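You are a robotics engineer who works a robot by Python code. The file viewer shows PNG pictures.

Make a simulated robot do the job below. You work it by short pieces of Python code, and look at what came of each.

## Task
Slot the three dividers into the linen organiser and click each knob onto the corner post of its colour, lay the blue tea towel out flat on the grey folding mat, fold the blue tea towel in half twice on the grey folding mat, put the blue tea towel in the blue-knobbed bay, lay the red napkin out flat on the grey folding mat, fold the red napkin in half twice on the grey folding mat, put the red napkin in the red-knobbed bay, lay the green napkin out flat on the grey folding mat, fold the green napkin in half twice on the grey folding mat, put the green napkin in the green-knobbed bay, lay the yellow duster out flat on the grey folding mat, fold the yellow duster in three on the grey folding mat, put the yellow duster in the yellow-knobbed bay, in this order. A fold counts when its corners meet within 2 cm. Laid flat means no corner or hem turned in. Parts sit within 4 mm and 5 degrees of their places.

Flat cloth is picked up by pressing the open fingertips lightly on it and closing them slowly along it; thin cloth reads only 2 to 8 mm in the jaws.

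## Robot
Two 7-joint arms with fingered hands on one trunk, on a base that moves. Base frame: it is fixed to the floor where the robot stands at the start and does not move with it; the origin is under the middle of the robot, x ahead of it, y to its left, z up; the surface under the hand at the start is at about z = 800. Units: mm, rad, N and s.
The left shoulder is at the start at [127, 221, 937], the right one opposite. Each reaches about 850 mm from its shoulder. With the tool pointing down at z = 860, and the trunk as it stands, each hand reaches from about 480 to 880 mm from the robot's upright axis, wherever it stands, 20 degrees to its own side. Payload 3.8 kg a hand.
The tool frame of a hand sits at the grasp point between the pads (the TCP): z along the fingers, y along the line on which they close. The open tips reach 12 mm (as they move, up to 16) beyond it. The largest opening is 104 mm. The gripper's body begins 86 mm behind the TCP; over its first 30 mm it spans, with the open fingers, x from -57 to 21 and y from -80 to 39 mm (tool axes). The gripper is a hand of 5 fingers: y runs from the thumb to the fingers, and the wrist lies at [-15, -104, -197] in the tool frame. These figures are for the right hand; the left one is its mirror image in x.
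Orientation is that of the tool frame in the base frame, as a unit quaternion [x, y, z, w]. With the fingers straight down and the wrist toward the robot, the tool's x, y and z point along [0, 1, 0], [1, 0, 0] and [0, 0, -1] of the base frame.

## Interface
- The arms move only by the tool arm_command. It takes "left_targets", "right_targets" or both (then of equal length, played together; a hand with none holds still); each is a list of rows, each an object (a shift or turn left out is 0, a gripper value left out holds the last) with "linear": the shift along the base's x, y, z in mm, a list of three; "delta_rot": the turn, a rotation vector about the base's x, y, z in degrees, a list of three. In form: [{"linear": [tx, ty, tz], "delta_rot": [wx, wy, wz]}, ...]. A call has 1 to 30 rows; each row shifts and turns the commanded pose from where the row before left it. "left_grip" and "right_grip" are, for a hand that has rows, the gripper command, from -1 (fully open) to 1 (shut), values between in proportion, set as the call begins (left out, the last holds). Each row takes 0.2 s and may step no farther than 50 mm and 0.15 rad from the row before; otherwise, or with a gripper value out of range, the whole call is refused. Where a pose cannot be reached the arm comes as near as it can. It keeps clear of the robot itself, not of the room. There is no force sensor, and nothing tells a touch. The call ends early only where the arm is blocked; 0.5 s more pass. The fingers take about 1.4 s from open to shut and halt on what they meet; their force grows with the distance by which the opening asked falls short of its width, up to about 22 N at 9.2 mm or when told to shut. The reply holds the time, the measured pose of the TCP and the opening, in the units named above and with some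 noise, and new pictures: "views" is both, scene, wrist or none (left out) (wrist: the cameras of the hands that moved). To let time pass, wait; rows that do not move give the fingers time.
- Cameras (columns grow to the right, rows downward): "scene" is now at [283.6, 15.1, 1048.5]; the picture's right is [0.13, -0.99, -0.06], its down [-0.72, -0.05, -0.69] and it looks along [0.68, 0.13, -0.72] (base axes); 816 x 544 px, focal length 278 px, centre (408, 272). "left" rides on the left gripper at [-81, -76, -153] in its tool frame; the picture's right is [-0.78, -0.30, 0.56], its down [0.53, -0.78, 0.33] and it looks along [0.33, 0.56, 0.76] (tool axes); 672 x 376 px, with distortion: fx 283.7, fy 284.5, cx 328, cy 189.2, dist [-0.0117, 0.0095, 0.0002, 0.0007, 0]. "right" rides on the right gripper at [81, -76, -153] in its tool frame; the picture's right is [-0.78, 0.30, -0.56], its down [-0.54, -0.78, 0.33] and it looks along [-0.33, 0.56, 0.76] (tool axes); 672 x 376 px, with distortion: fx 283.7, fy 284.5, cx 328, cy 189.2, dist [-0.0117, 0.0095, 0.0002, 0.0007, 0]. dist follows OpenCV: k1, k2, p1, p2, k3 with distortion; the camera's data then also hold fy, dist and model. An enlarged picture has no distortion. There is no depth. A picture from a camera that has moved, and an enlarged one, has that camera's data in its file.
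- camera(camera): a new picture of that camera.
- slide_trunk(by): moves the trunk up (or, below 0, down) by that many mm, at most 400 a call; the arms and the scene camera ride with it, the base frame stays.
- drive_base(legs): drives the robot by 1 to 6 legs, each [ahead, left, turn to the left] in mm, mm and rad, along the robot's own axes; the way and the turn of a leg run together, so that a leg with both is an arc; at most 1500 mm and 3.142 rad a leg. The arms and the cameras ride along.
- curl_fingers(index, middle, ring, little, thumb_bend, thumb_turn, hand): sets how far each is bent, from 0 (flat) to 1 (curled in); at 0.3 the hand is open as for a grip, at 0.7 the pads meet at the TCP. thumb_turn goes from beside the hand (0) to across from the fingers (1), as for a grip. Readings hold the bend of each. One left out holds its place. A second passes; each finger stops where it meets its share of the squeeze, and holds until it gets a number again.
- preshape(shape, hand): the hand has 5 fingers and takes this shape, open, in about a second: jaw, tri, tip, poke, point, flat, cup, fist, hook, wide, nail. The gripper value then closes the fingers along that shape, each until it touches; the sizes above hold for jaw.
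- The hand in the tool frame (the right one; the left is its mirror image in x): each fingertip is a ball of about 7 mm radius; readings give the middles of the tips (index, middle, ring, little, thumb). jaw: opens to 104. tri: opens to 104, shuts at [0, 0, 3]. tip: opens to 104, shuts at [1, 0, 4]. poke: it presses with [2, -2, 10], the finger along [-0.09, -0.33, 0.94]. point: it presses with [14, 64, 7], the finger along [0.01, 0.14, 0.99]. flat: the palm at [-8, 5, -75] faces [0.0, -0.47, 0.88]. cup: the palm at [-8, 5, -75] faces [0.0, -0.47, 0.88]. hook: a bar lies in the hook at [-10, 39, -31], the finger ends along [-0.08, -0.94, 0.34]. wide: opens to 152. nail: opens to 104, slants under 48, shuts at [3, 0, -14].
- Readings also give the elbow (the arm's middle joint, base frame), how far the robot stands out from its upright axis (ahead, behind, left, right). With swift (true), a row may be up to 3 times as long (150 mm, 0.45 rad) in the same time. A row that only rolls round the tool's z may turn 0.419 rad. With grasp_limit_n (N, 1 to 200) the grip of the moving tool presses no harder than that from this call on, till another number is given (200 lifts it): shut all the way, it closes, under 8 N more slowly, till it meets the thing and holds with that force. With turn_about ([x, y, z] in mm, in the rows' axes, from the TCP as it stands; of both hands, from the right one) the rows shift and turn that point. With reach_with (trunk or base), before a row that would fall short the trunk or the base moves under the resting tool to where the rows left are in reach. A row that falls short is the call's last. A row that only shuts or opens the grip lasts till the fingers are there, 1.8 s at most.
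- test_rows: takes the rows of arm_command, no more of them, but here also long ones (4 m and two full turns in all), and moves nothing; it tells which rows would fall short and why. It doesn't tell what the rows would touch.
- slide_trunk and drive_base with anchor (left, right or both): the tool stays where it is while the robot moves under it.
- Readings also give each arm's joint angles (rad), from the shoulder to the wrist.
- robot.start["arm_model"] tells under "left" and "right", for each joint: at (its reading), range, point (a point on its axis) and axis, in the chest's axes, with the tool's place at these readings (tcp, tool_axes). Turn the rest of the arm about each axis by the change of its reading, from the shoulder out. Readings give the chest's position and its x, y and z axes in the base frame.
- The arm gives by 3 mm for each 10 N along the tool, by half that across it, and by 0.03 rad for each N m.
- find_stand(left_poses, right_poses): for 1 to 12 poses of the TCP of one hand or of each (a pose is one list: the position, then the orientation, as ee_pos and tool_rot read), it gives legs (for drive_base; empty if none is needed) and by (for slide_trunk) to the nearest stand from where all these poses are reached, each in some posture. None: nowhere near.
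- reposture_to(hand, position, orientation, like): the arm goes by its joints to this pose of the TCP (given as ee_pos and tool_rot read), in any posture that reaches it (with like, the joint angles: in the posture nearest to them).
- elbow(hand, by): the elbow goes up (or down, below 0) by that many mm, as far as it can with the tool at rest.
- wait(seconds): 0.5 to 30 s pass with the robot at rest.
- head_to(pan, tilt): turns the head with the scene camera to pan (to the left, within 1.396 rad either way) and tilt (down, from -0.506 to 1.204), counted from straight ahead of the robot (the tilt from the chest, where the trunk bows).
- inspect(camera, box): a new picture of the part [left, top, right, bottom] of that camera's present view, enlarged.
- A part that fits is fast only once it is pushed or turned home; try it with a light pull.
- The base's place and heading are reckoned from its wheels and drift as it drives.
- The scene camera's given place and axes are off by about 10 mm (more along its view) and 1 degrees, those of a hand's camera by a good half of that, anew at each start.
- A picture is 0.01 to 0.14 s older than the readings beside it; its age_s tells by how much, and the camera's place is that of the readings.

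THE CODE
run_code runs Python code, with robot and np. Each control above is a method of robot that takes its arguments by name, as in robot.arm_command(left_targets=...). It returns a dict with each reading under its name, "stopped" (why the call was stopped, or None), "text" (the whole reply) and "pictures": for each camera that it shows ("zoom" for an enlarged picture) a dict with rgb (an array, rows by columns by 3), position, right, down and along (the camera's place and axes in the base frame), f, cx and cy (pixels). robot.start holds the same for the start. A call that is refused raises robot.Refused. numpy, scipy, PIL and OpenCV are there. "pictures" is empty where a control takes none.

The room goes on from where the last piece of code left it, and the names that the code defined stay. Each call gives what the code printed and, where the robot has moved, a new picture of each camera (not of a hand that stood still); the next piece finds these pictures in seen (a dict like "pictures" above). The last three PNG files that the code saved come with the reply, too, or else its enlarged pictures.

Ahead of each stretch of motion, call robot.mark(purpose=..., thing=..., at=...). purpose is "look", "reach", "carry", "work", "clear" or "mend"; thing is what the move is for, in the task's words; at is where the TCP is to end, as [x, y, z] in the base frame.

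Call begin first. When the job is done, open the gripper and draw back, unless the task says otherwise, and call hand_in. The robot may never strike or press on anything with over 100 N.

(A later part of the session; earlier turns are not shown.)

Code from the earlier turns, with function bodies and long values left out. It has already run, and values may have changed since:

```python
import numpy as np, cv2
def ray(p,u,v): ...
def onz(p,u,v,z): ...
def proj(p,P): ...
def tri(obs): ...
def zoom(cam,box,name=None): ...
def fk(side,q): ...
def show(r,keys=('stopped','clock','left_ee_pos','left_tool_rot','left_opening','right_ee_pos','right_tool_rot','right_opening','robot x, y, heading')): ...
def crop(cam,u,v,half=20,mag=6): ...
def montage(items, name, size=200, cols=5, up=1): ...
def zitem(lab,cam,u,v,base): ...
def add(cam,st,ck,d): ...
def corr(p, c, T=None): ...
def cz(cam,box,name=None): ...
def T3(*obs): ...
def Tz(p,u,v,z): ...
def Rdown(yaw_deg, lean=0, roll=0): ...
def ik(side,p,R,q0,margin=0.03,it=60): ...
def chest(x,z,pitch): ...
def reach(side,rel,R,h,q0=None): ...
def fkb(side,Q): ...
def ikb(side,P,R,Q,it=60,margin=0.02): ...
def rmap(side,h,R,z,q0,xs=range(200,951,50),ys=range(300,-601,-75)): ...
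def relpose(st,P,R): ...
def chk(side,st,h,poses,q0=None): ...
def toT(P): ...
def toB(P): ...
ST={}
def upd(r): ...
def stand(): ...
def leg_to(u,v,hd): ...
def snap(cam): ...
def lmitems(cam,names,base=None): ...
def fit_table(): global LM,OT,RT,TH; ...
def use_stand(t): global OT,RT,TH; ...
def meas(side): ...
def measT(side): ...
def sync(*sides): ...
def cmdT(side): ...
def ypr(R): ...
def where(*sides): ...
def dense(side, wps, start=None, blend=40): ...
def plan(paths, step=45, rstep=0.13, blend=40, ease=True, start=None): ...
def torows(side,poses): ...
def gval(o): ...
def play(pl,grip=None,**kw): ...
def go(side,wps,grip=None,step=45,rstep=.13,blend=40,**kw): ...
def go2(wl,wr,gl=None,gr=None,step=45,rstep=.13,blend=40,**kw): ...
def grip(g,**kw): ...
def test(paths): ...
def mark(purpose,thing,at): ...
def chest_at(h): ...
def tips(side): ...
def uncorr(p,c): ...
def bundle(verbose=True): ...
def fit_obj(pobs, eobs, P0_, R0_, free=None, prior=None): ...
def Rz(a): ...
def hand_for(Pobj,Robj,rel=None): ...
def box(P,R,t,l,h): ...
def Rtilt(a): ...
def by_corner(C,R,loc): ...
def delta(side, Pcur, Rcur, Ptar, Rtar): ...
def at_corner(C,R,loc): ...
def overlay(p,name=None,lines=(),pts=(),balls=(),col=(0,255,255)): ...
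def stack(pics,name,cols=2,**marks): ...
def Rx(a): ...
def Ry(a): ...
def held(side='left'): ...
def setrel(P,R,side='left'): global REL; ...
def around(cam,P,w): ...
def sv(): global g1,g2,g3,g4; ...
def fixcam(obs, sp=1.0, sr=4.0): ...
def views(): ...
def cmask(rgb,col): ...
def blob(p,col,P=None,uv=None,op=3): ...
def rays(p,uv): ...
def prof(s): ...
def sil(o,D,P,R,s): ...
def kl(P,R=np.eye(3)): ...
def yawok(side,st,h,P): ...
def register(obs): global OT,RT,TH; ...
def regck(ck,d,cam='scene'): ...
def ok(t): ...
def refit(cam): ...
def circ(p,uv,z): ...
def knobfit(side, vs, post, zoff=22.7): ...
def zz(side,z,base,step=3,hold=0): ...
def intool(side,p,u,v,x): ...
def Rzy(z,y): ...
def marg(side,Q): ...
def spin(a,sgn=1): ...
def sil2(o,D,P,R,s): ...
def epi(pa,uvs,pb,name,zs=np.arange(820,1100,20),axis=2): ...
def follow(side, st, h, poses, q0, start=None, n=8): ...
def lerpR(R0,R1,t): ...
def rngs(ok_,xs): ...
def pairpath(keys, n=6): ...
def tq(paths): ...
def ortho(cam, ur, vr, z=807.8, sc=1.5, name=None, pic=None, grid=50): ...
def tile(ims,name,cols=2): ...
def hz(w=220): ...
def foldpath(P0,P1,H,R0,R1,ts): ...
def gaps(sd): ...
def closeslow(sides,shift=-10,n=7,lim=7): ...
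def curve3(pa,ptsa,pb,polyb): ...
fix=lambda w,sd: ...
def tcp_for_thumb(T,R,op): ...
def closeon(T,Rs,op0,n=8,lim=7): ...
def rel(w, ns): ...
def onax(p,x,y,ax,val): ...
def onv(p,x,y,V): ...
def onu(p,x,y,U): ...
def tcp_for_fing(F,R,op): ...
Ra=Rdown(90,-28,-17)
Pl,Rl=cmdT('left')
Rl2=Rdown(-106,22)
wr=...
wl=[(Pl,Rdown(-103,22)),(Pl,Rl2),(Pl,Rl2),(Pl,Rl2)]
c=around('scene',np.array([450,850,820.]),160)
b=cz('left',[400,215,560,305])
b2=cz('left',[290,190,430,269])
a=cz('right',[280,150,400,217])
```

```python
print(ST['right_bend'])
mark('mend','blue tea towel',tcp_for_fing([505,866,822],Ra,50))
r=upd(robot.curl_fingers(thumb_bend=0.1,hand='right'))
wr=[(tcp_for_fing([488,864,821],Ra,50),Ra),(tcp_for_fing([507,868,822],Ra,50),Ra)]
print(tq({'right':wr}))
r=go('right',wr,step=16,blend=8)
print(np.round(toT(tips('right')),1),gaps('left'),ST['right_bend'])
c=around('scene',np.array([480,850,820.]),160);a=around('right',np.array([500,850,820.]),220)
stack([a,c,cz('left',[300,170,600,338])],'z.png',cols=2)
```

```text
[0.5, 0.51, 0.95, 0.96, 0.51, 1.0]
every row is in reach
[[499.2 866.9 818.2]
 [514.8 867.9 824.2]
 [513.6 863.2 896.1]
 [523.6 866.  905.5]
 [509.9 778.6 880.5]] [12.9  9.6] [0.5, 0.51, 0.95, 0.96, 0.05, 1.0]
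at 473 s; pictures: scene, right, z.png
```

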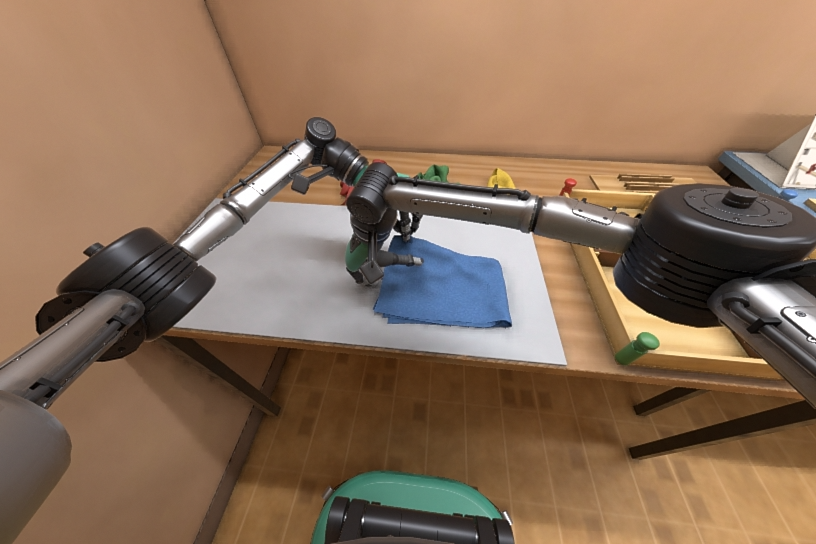

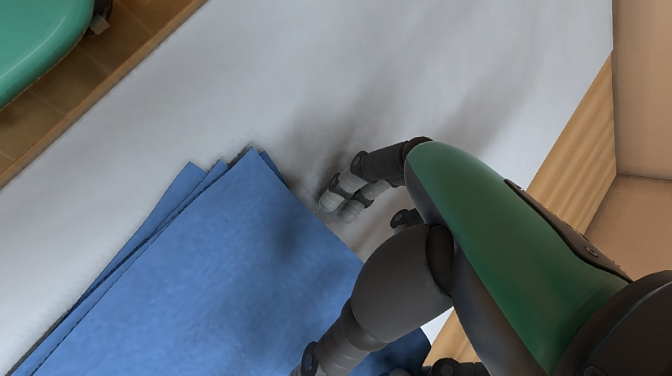

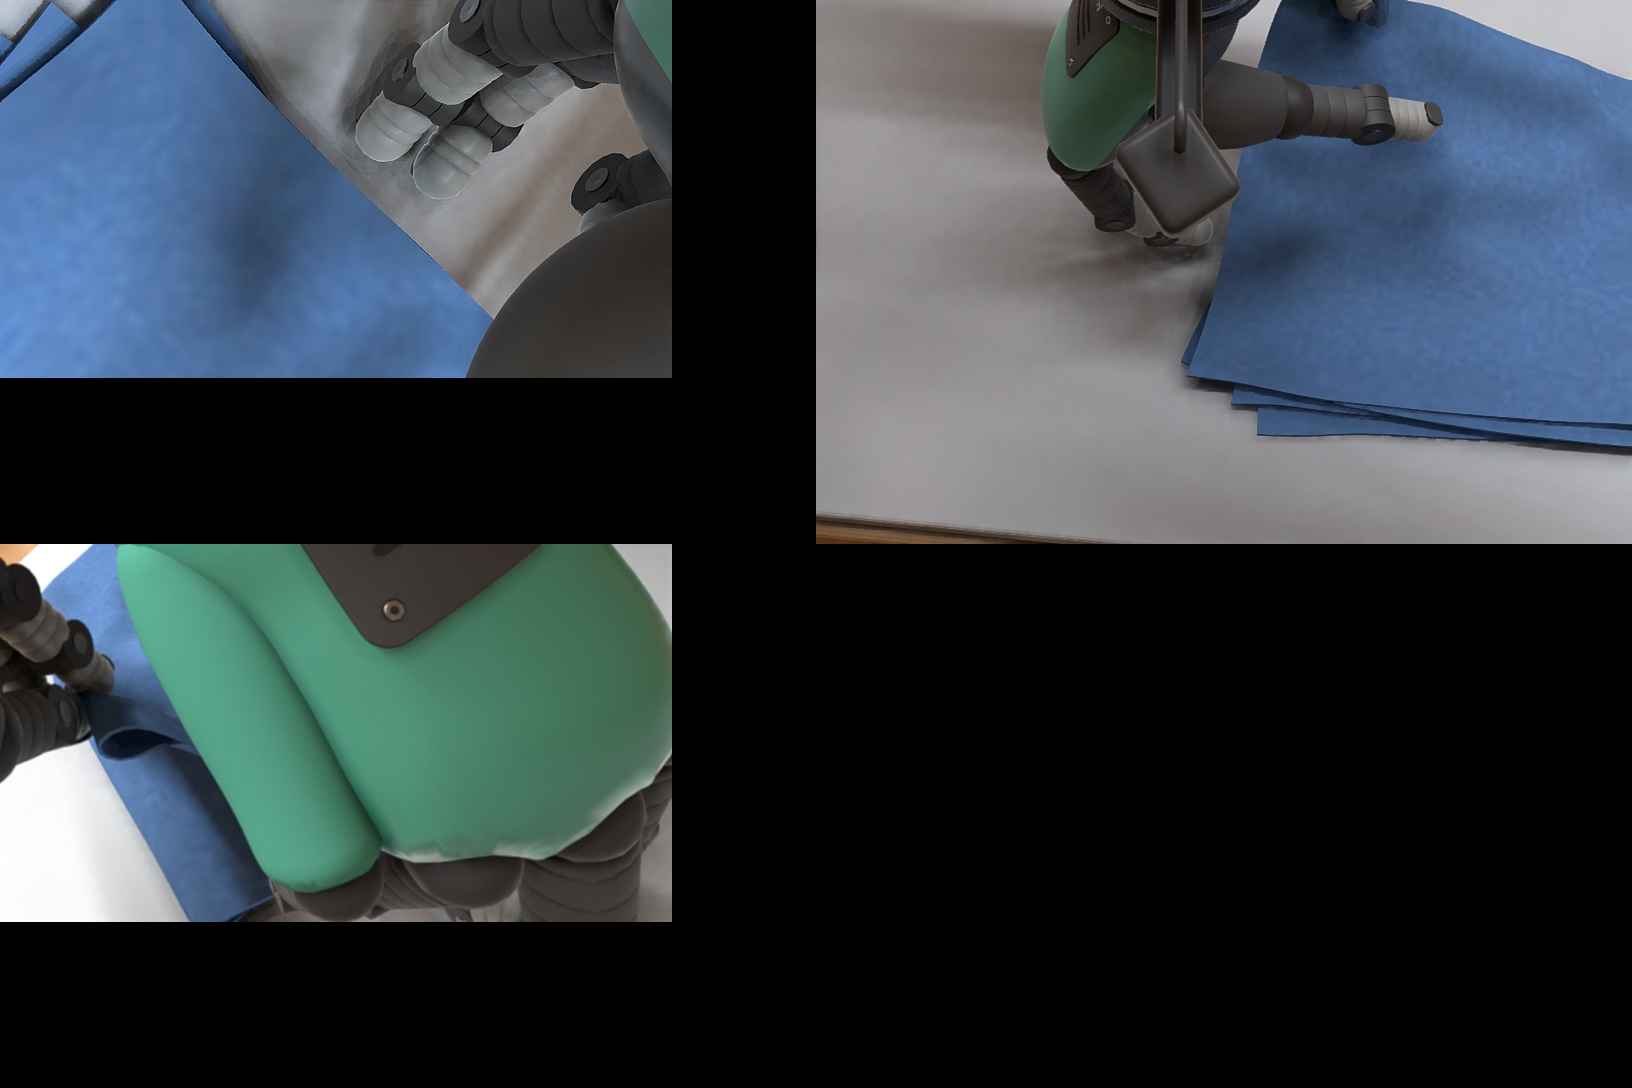

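```python
wr=[(tcp_for_fing([507,850,820],Ra,50),Ra),(tcp_for_fing([506,832,824],Ra,50),Ra)]
print(tq({'right':wr}))
r=go('right',wr,step=14,blend=6)
print(np.round(toT(tips('right')),1),gaps('left'))
c=around('scene',np.array([480,850,820.]),160);a=around('right',np.array([490,850,820.]),220)
stack([a,c,cz('left',[300,170,600,338])],'z.png',cols=2)
```

```text
every row is in reach
[[498.3 830.6 821.1]
 [513.8 831.6 827.2]
 [512.4 826.9 899.1]
 [522.3 829.7 908.5]
 [508.8 742.3 883.3]] [12.9  9.6]
at 474 s; pictures: scene, right, z.png
```

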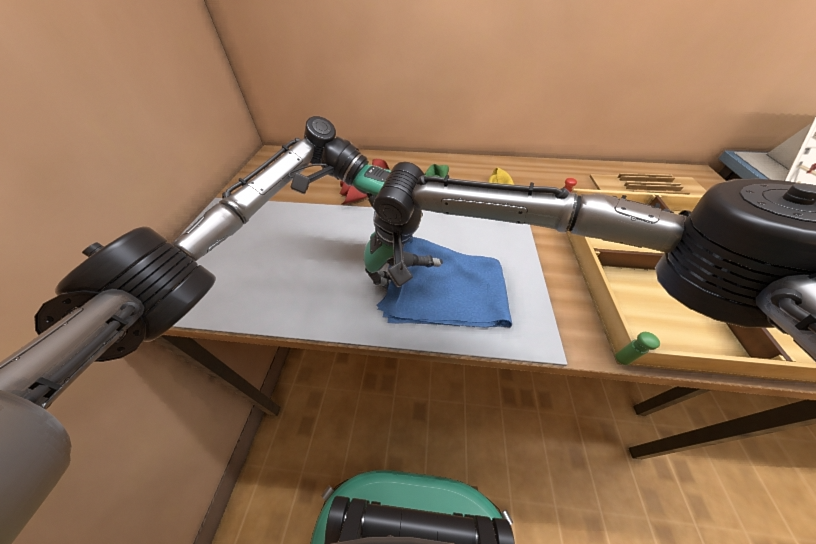

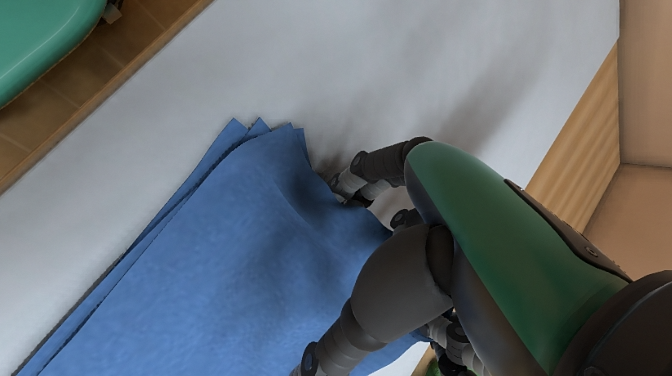

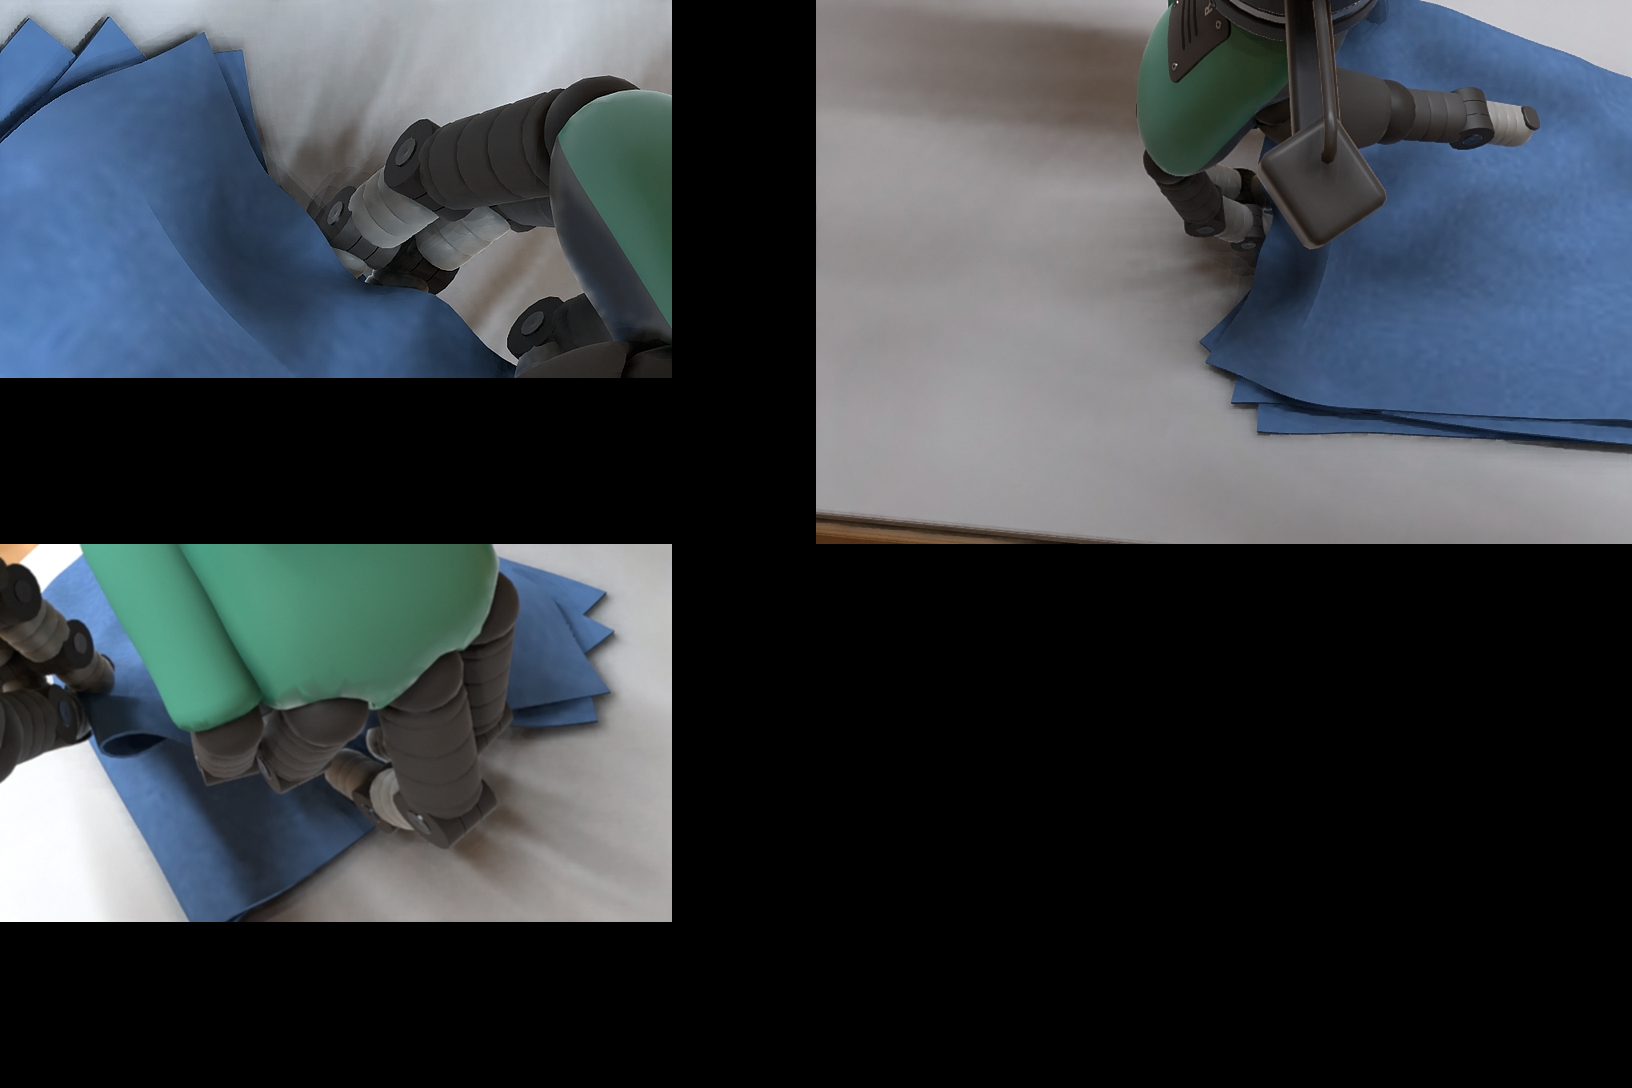

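```python
b=cz('left',[410,230,510,286]);a=cz('right',[290,160,400,222]);c=around('scene',np.array([495,840,825.]),70)
def br(p,g=.55):
    q=dict(p);q['rgb']=(255*(p['rgb']/255.)**g).astype(np.uint8);return q
stack([br(a),br(b),br(c)],'z.png',cols=2)
```

```text
at 474 s; pictures: z.png
```

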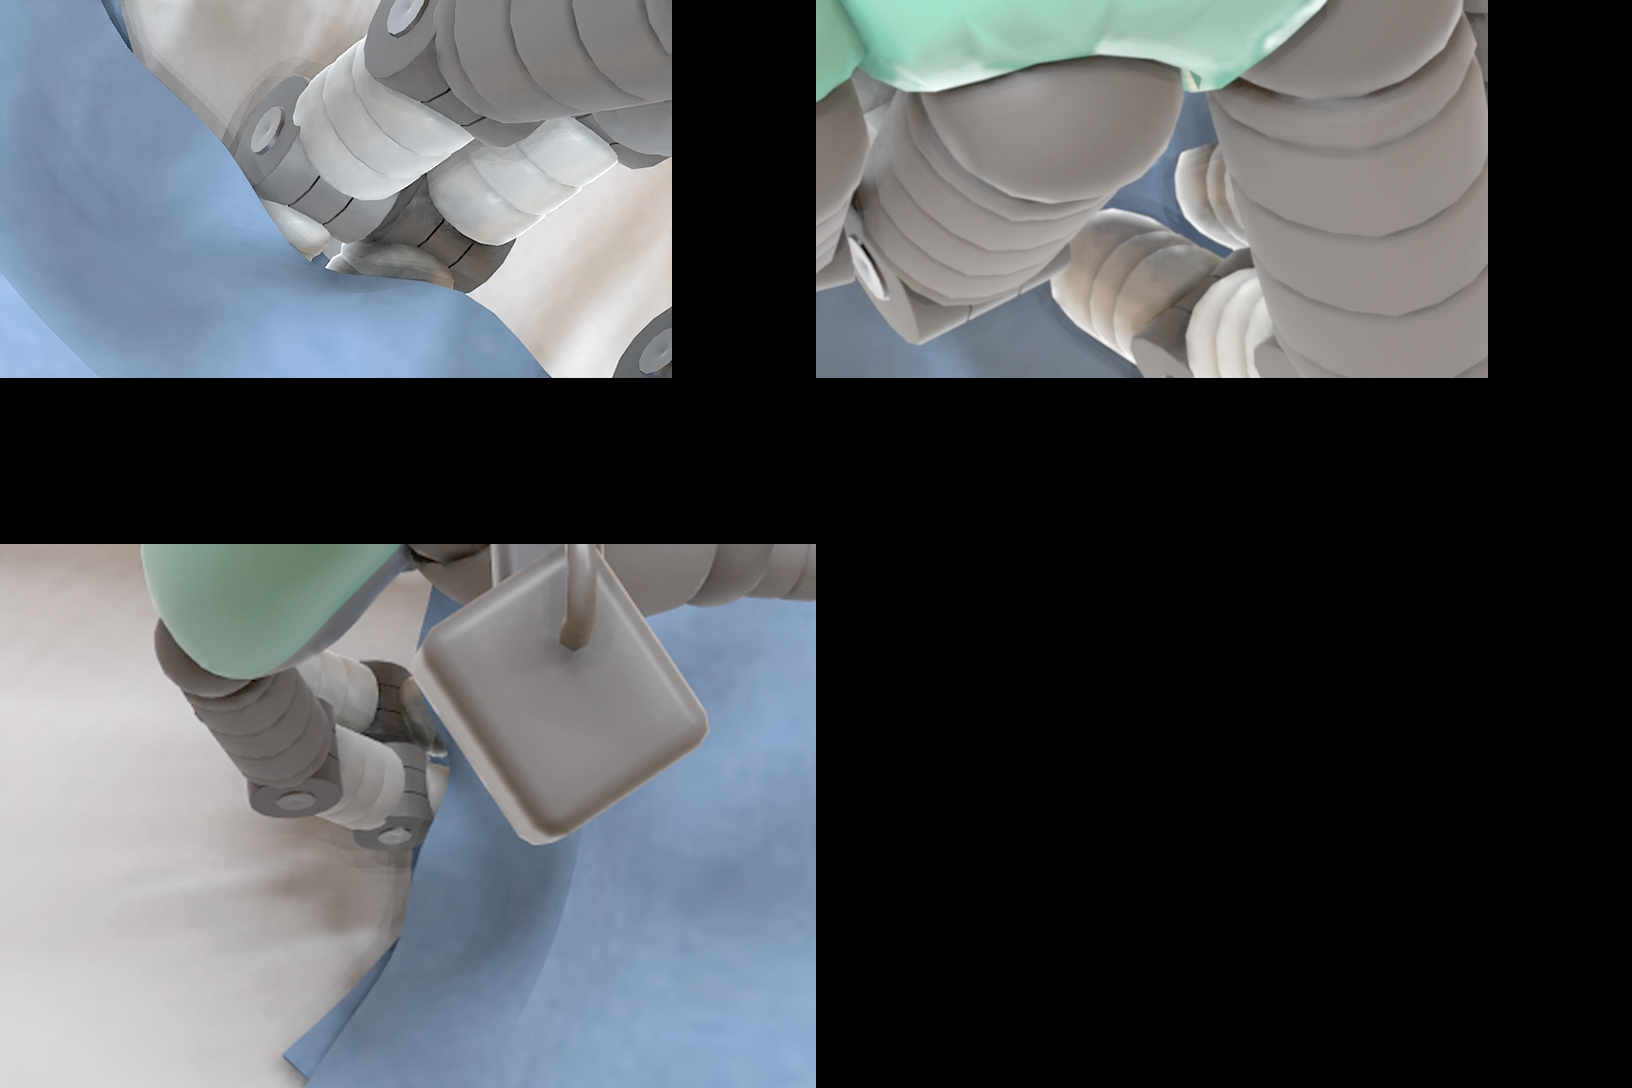

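```python
Rc=Rdown(90,-28,-10)
wr=[(tcp_for_fing([497,832,832],Ra,50),Ra),(tcp_for_fing([470,832,833],Rc,50),Rc)]
print(tq({'right':wr}))
mark('mend','blue tea towel',wr[-1][0])
r=go('right',wr,step=12,blend=6)
print(np.round(toT(tips('right')),1),gaps('left'))
c=around('scene',np.array([470,840,820.]),140);a=around('right',np.array([470,840,830.]),200)
stack([br(a,.7),br(c,.7),br(cz('left',[300,170,600,338]),.7)],'z.png',cols=2)
```

```text
every row is in reach
[[463.  830.7 829.3]
 [479.2 830.7 833.7]
 [485.2 826.  905.3]
 [496.2 828.2 913.6]
 [475.  741.8 890.5]] [12.9  9.6]
at 475 s; pictures: scene, right, z.png
```

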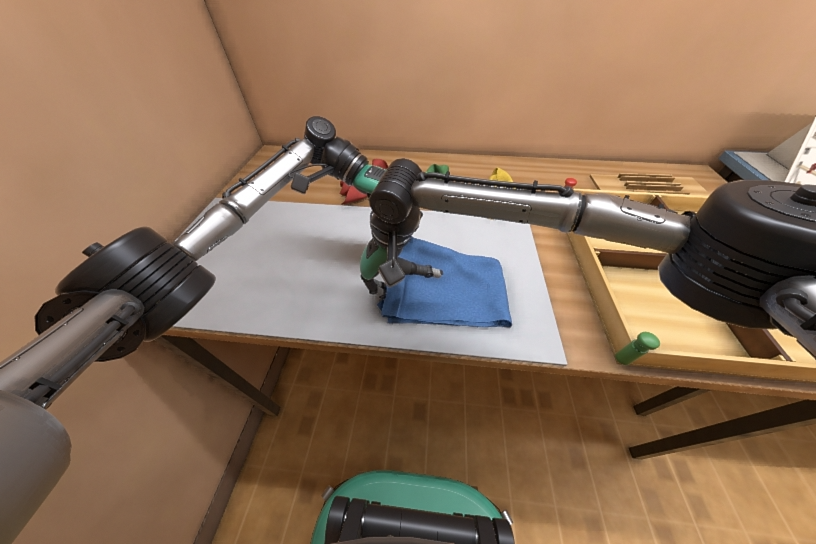

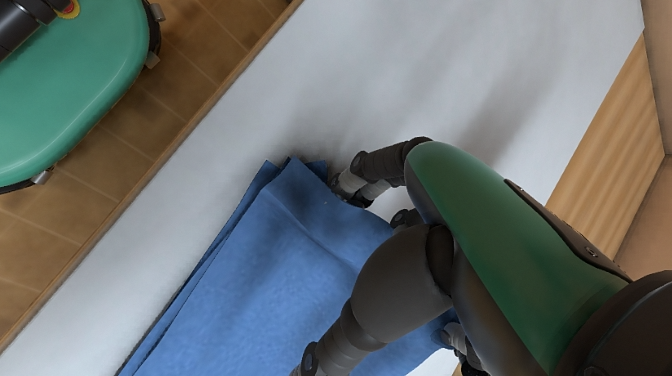

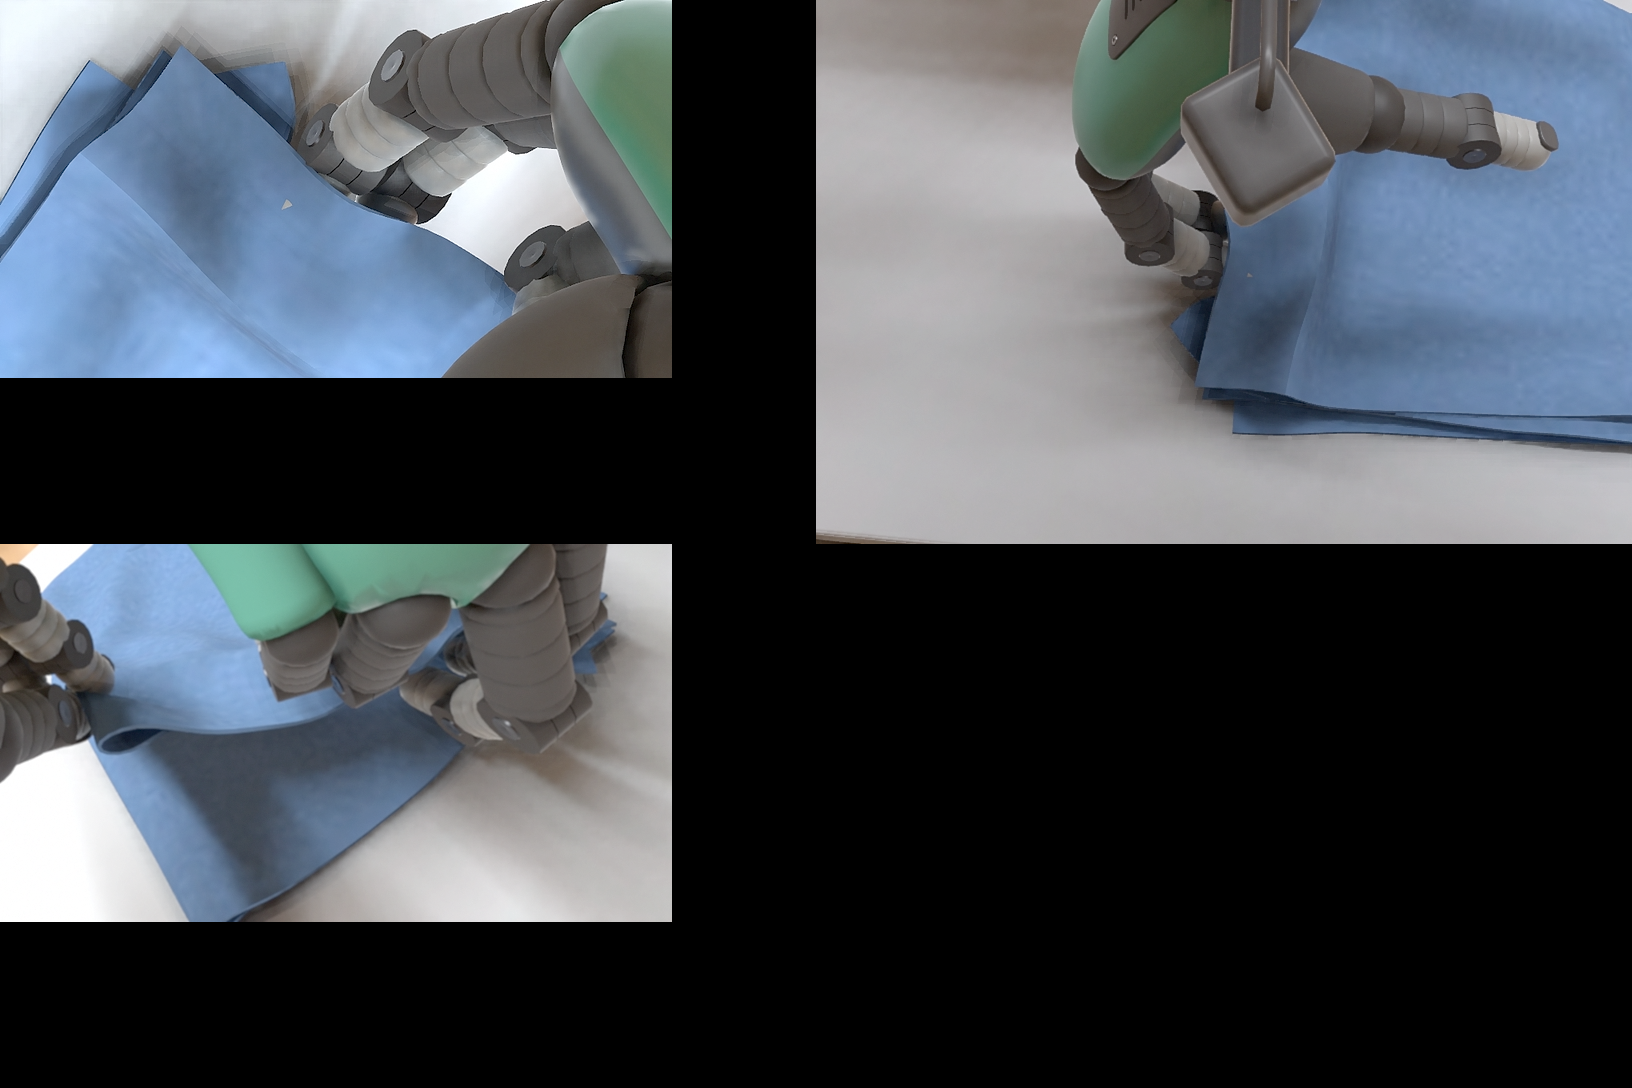

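```python
b=cz('left',[455,190,585,263]);a=cz('right',[270,145,380,207]);c=around('scene',np.array([455,840,825.]),70)
stack([br(a),br(b),br(c)],'z.png',cols=2)
```

```text
at 475 s; pictures: z.png
```

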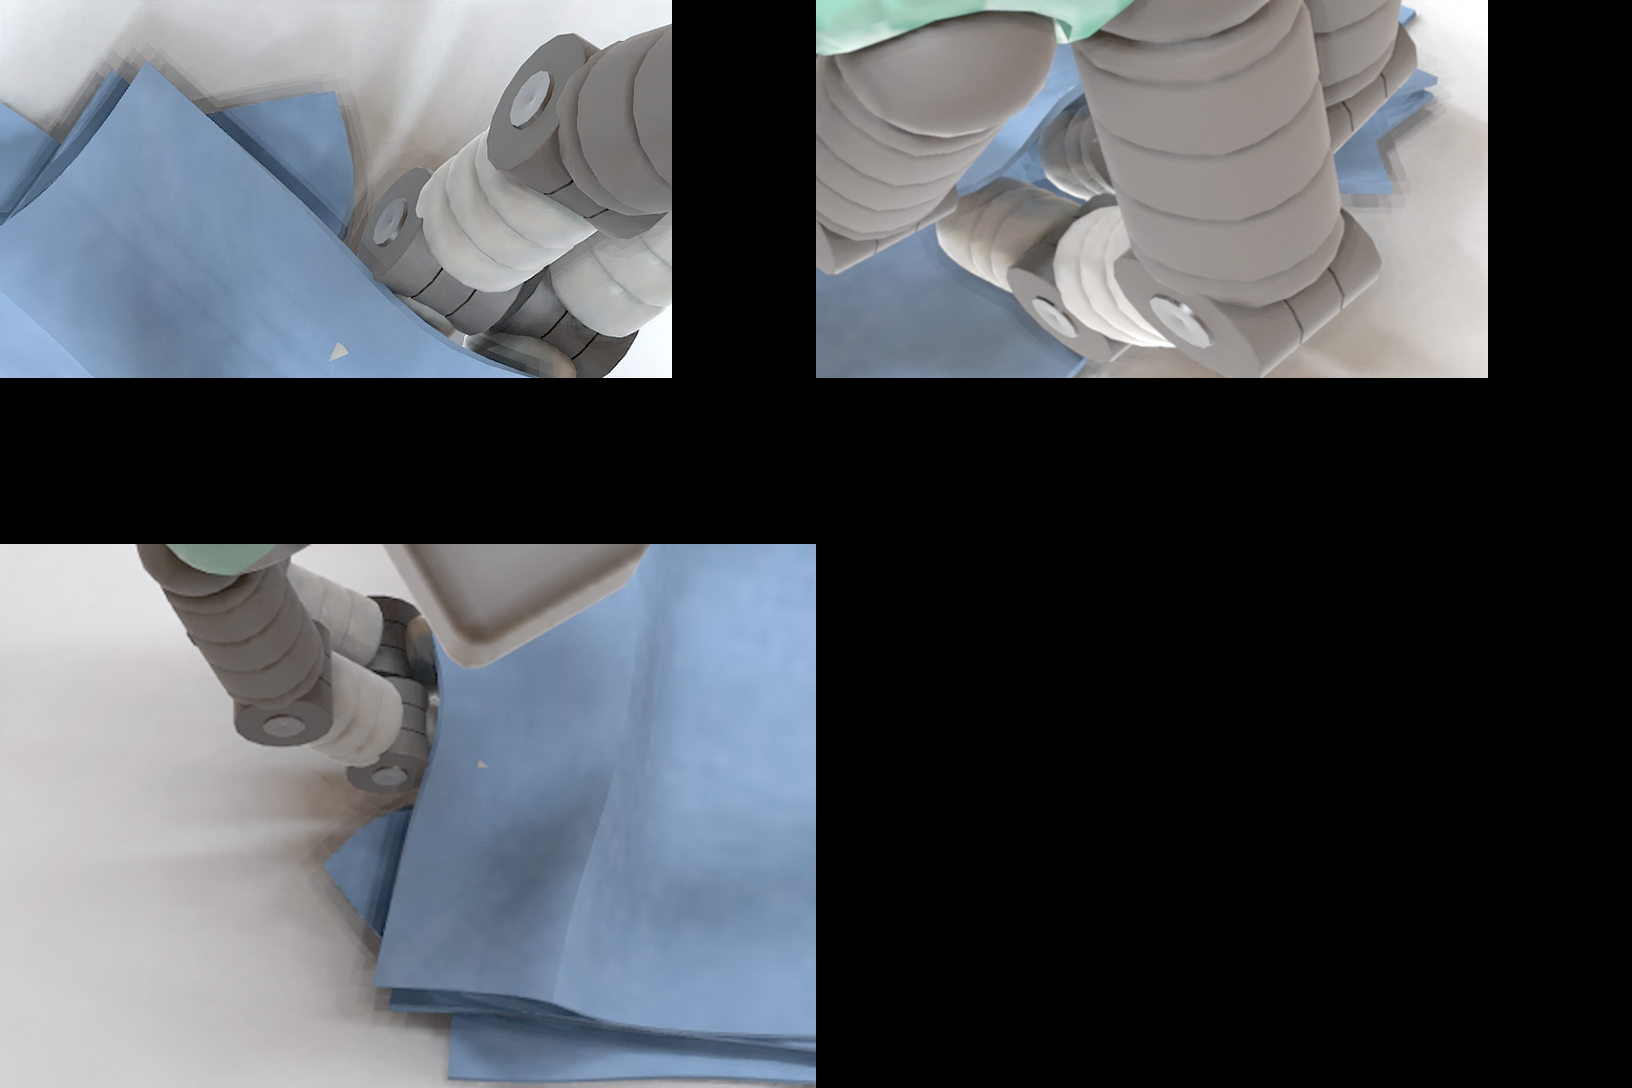

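```python
Pl,Rl=cmdT('left');Pl2=np.array([566,805,913.])
F=lambda p,R:(tcp_for_fing(p,R,50),R)
wr=[F([474,866,828],Rc),F([511,870,821.5],Ra),F([511,850,821.5],Ra),F([511,815,822.5],Ra)]
wl=[(Pl,Rl),(Pl2,Rl),(Pl2,Rl),(Pl2,Rl)]
print(tq({'left':wl,'right':wr}))
mark('mend','blue tea towel',wr[-1][0])
r=go2(wl,wr,step=16,blend=10)
print(np.round(toT(tips('right')),1),gaps('left'))
c=around('scene',np.array([480,840,820.]),140);a=around('right',np.array([490,840,830.]),200)
stack([br(a,.7),br(c,.7),br(cz('left',[300,170,600,338]),.7),br(cz('left',[380,215,510,288]))],'z.png',cols=2)
```

```text
every row is in reach
[[504.3 814.6 818.3]
 [519.9 815.6 824.5]
 [518.3 810.4 896.3]
 [528.1 813.2 905.8]
 [515.  726.  880.1]] [12.9  9.6]
at 478 s; pictures: scene, right, left, z.png
```

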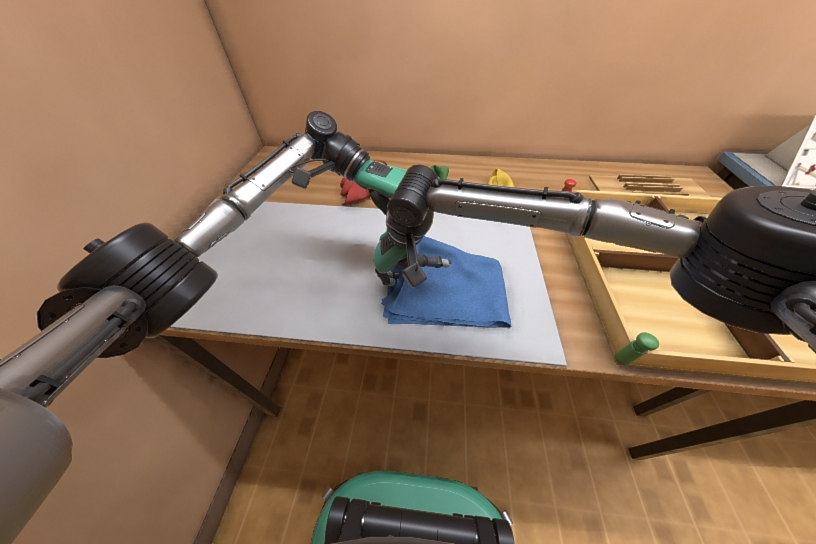

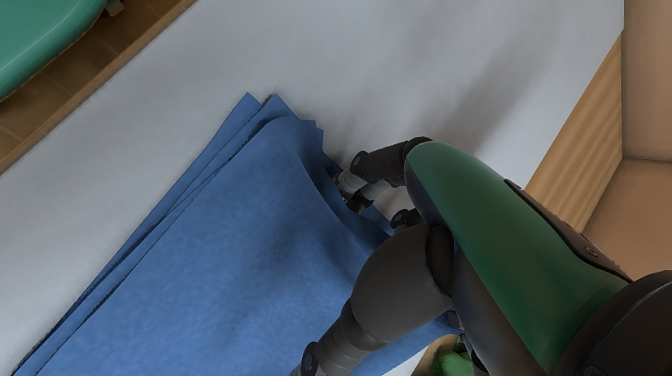

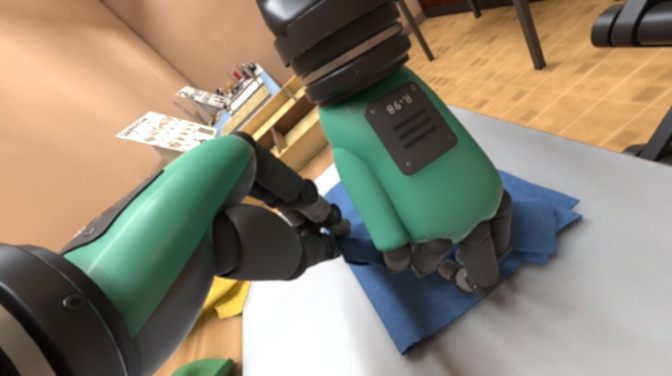

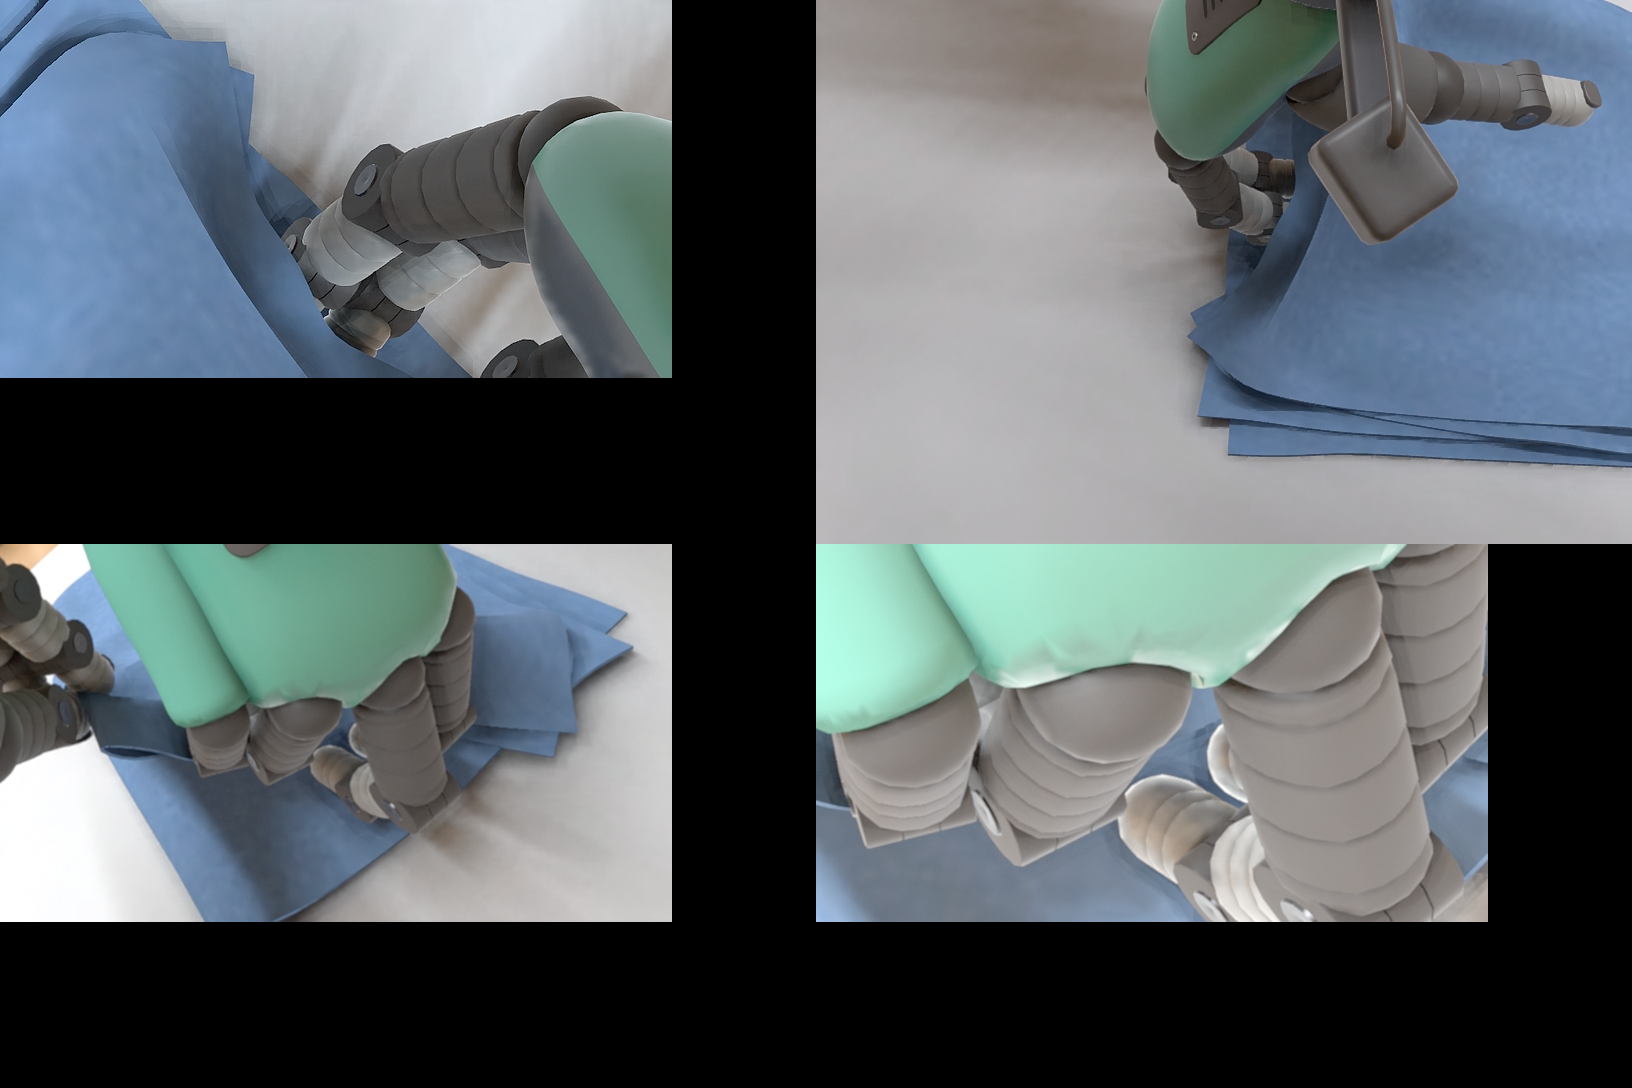

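```python
def tcp_for_index(I,R): return np.array(I,float)-R@np.array(ST['right_fingertips'][0])
I0=np.array([504.3,814.6,818.8]);Rd=Rdown(90,-34,-30)
wr=[(tcp_for_index(I0,lerpR(Ra,Rd,t)),lerpR(Ra,Rd,t)) for t in (.5,1)]
print(tq({'right':wr}))
r=go('right',wr,step=16,rstep=.07,blend=3)
print(np.round(toT(tips('right')),1),gaps('left'))
c=around('scene',np.array([480,840,820.]),140);a=around('right',np.array([490,840,830.]),200)
stack([br(a,.7),br(c,.7),br(cz('left',[300,170,600,338]),.7),br(cz('left',[380,215,510,288]))],'z.png',cols=2)
```

```text
every row is in reach
[[503.5 814.1 819.3]
 [517.4 817.7 828. ]
 [502.2 819.4 898.5]
 [509.6 824.3 909.2]
 [511.  734.  892.1]] [12.9  9.6]
at 479 s; pictures: scene, right, z.png
```

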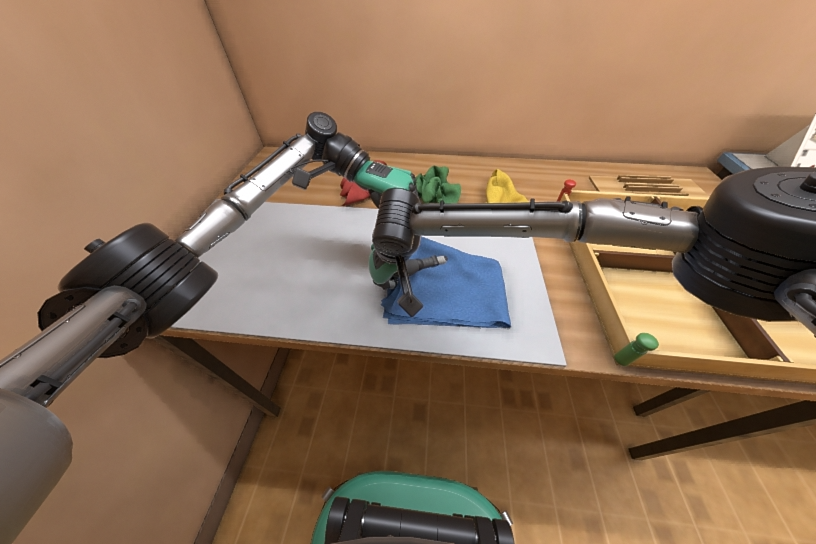

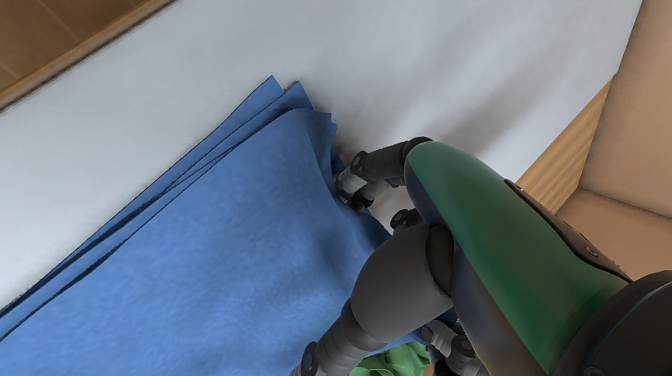

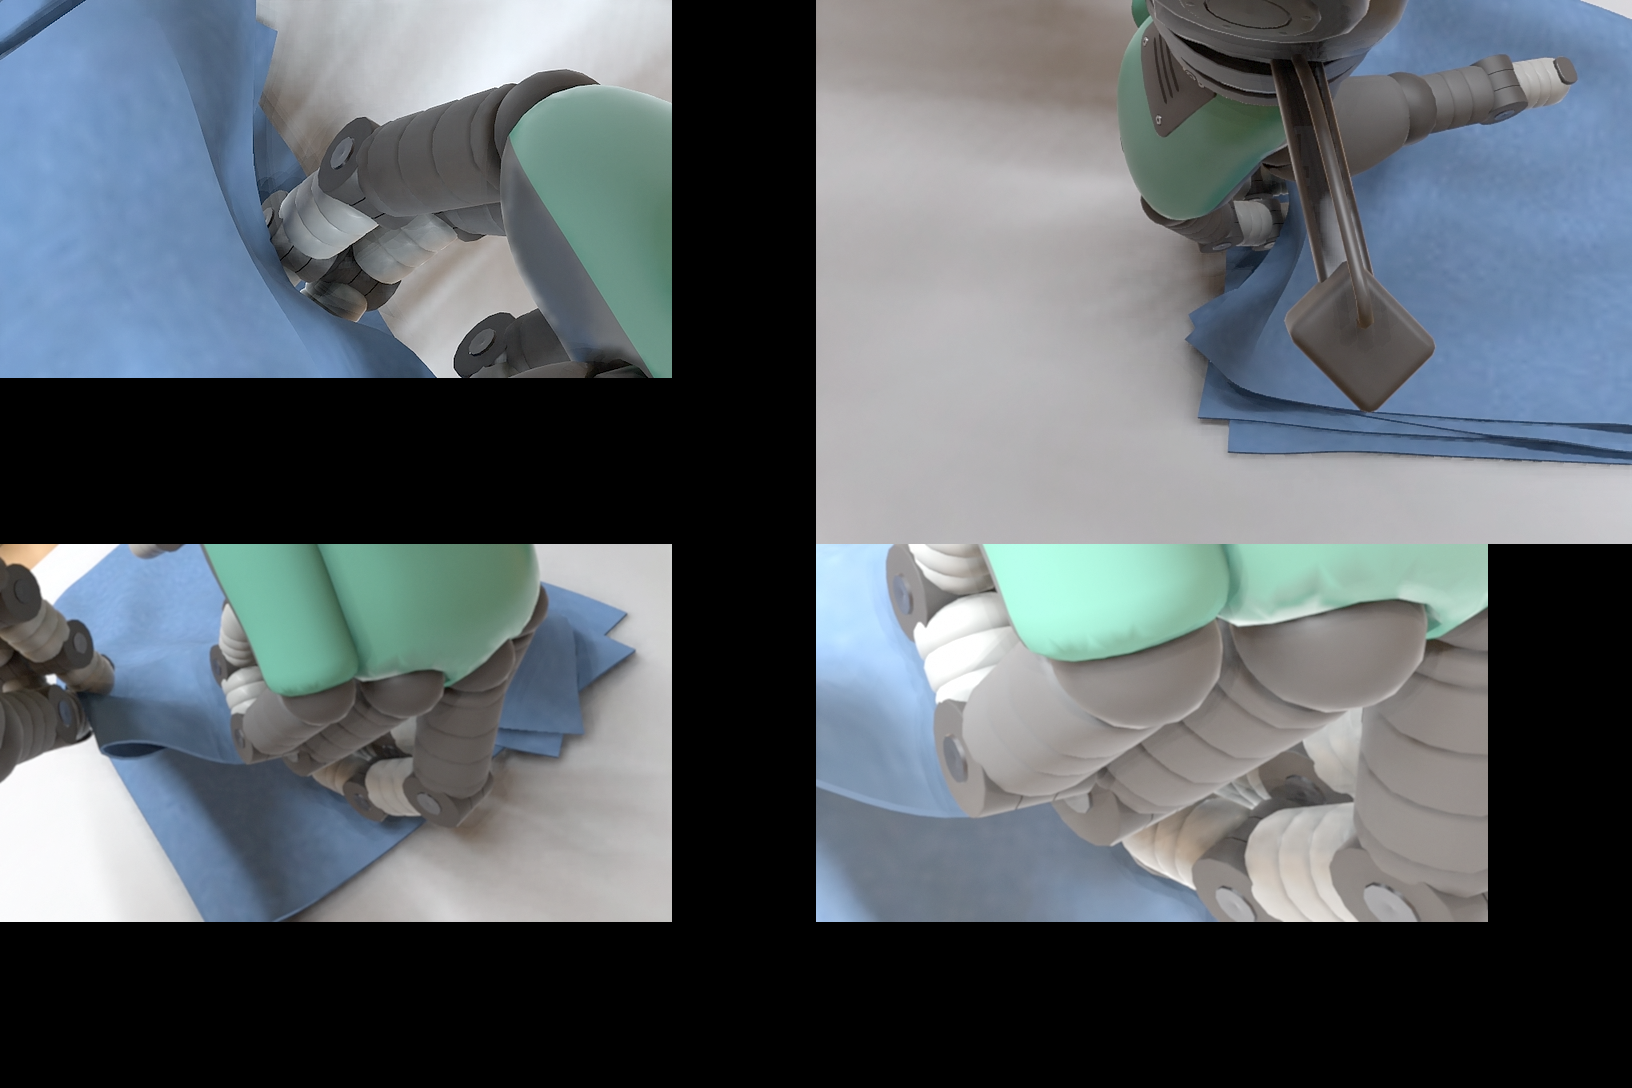

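```python
print([np.round(Tz(c,x,y,z),1) for x,y,z in [(370,339,813),(375,311,810),(430,283,817),(470,235,826),(383,416,812),(413,451,808)]])
b=cz('left',[470,190,600,263]);a2=cz('right',[290,140,420,213]);c2=around('scene',np.array([490,830,825.]),70)
stack([br(a2),br(b),br(c2)],'z.png',cols=2)
```

```text
[array([456.5, 850. , 813. ]), array([470.2, 850.8, 810. ]), array([479.1, 832.3, 817. ]), array([494.7, 819.9, 826. ]), array([427.5, 840.8, 812. ]), array([417.8, 829.5, 808. ])]
at 479 s; pictures: z.png
```

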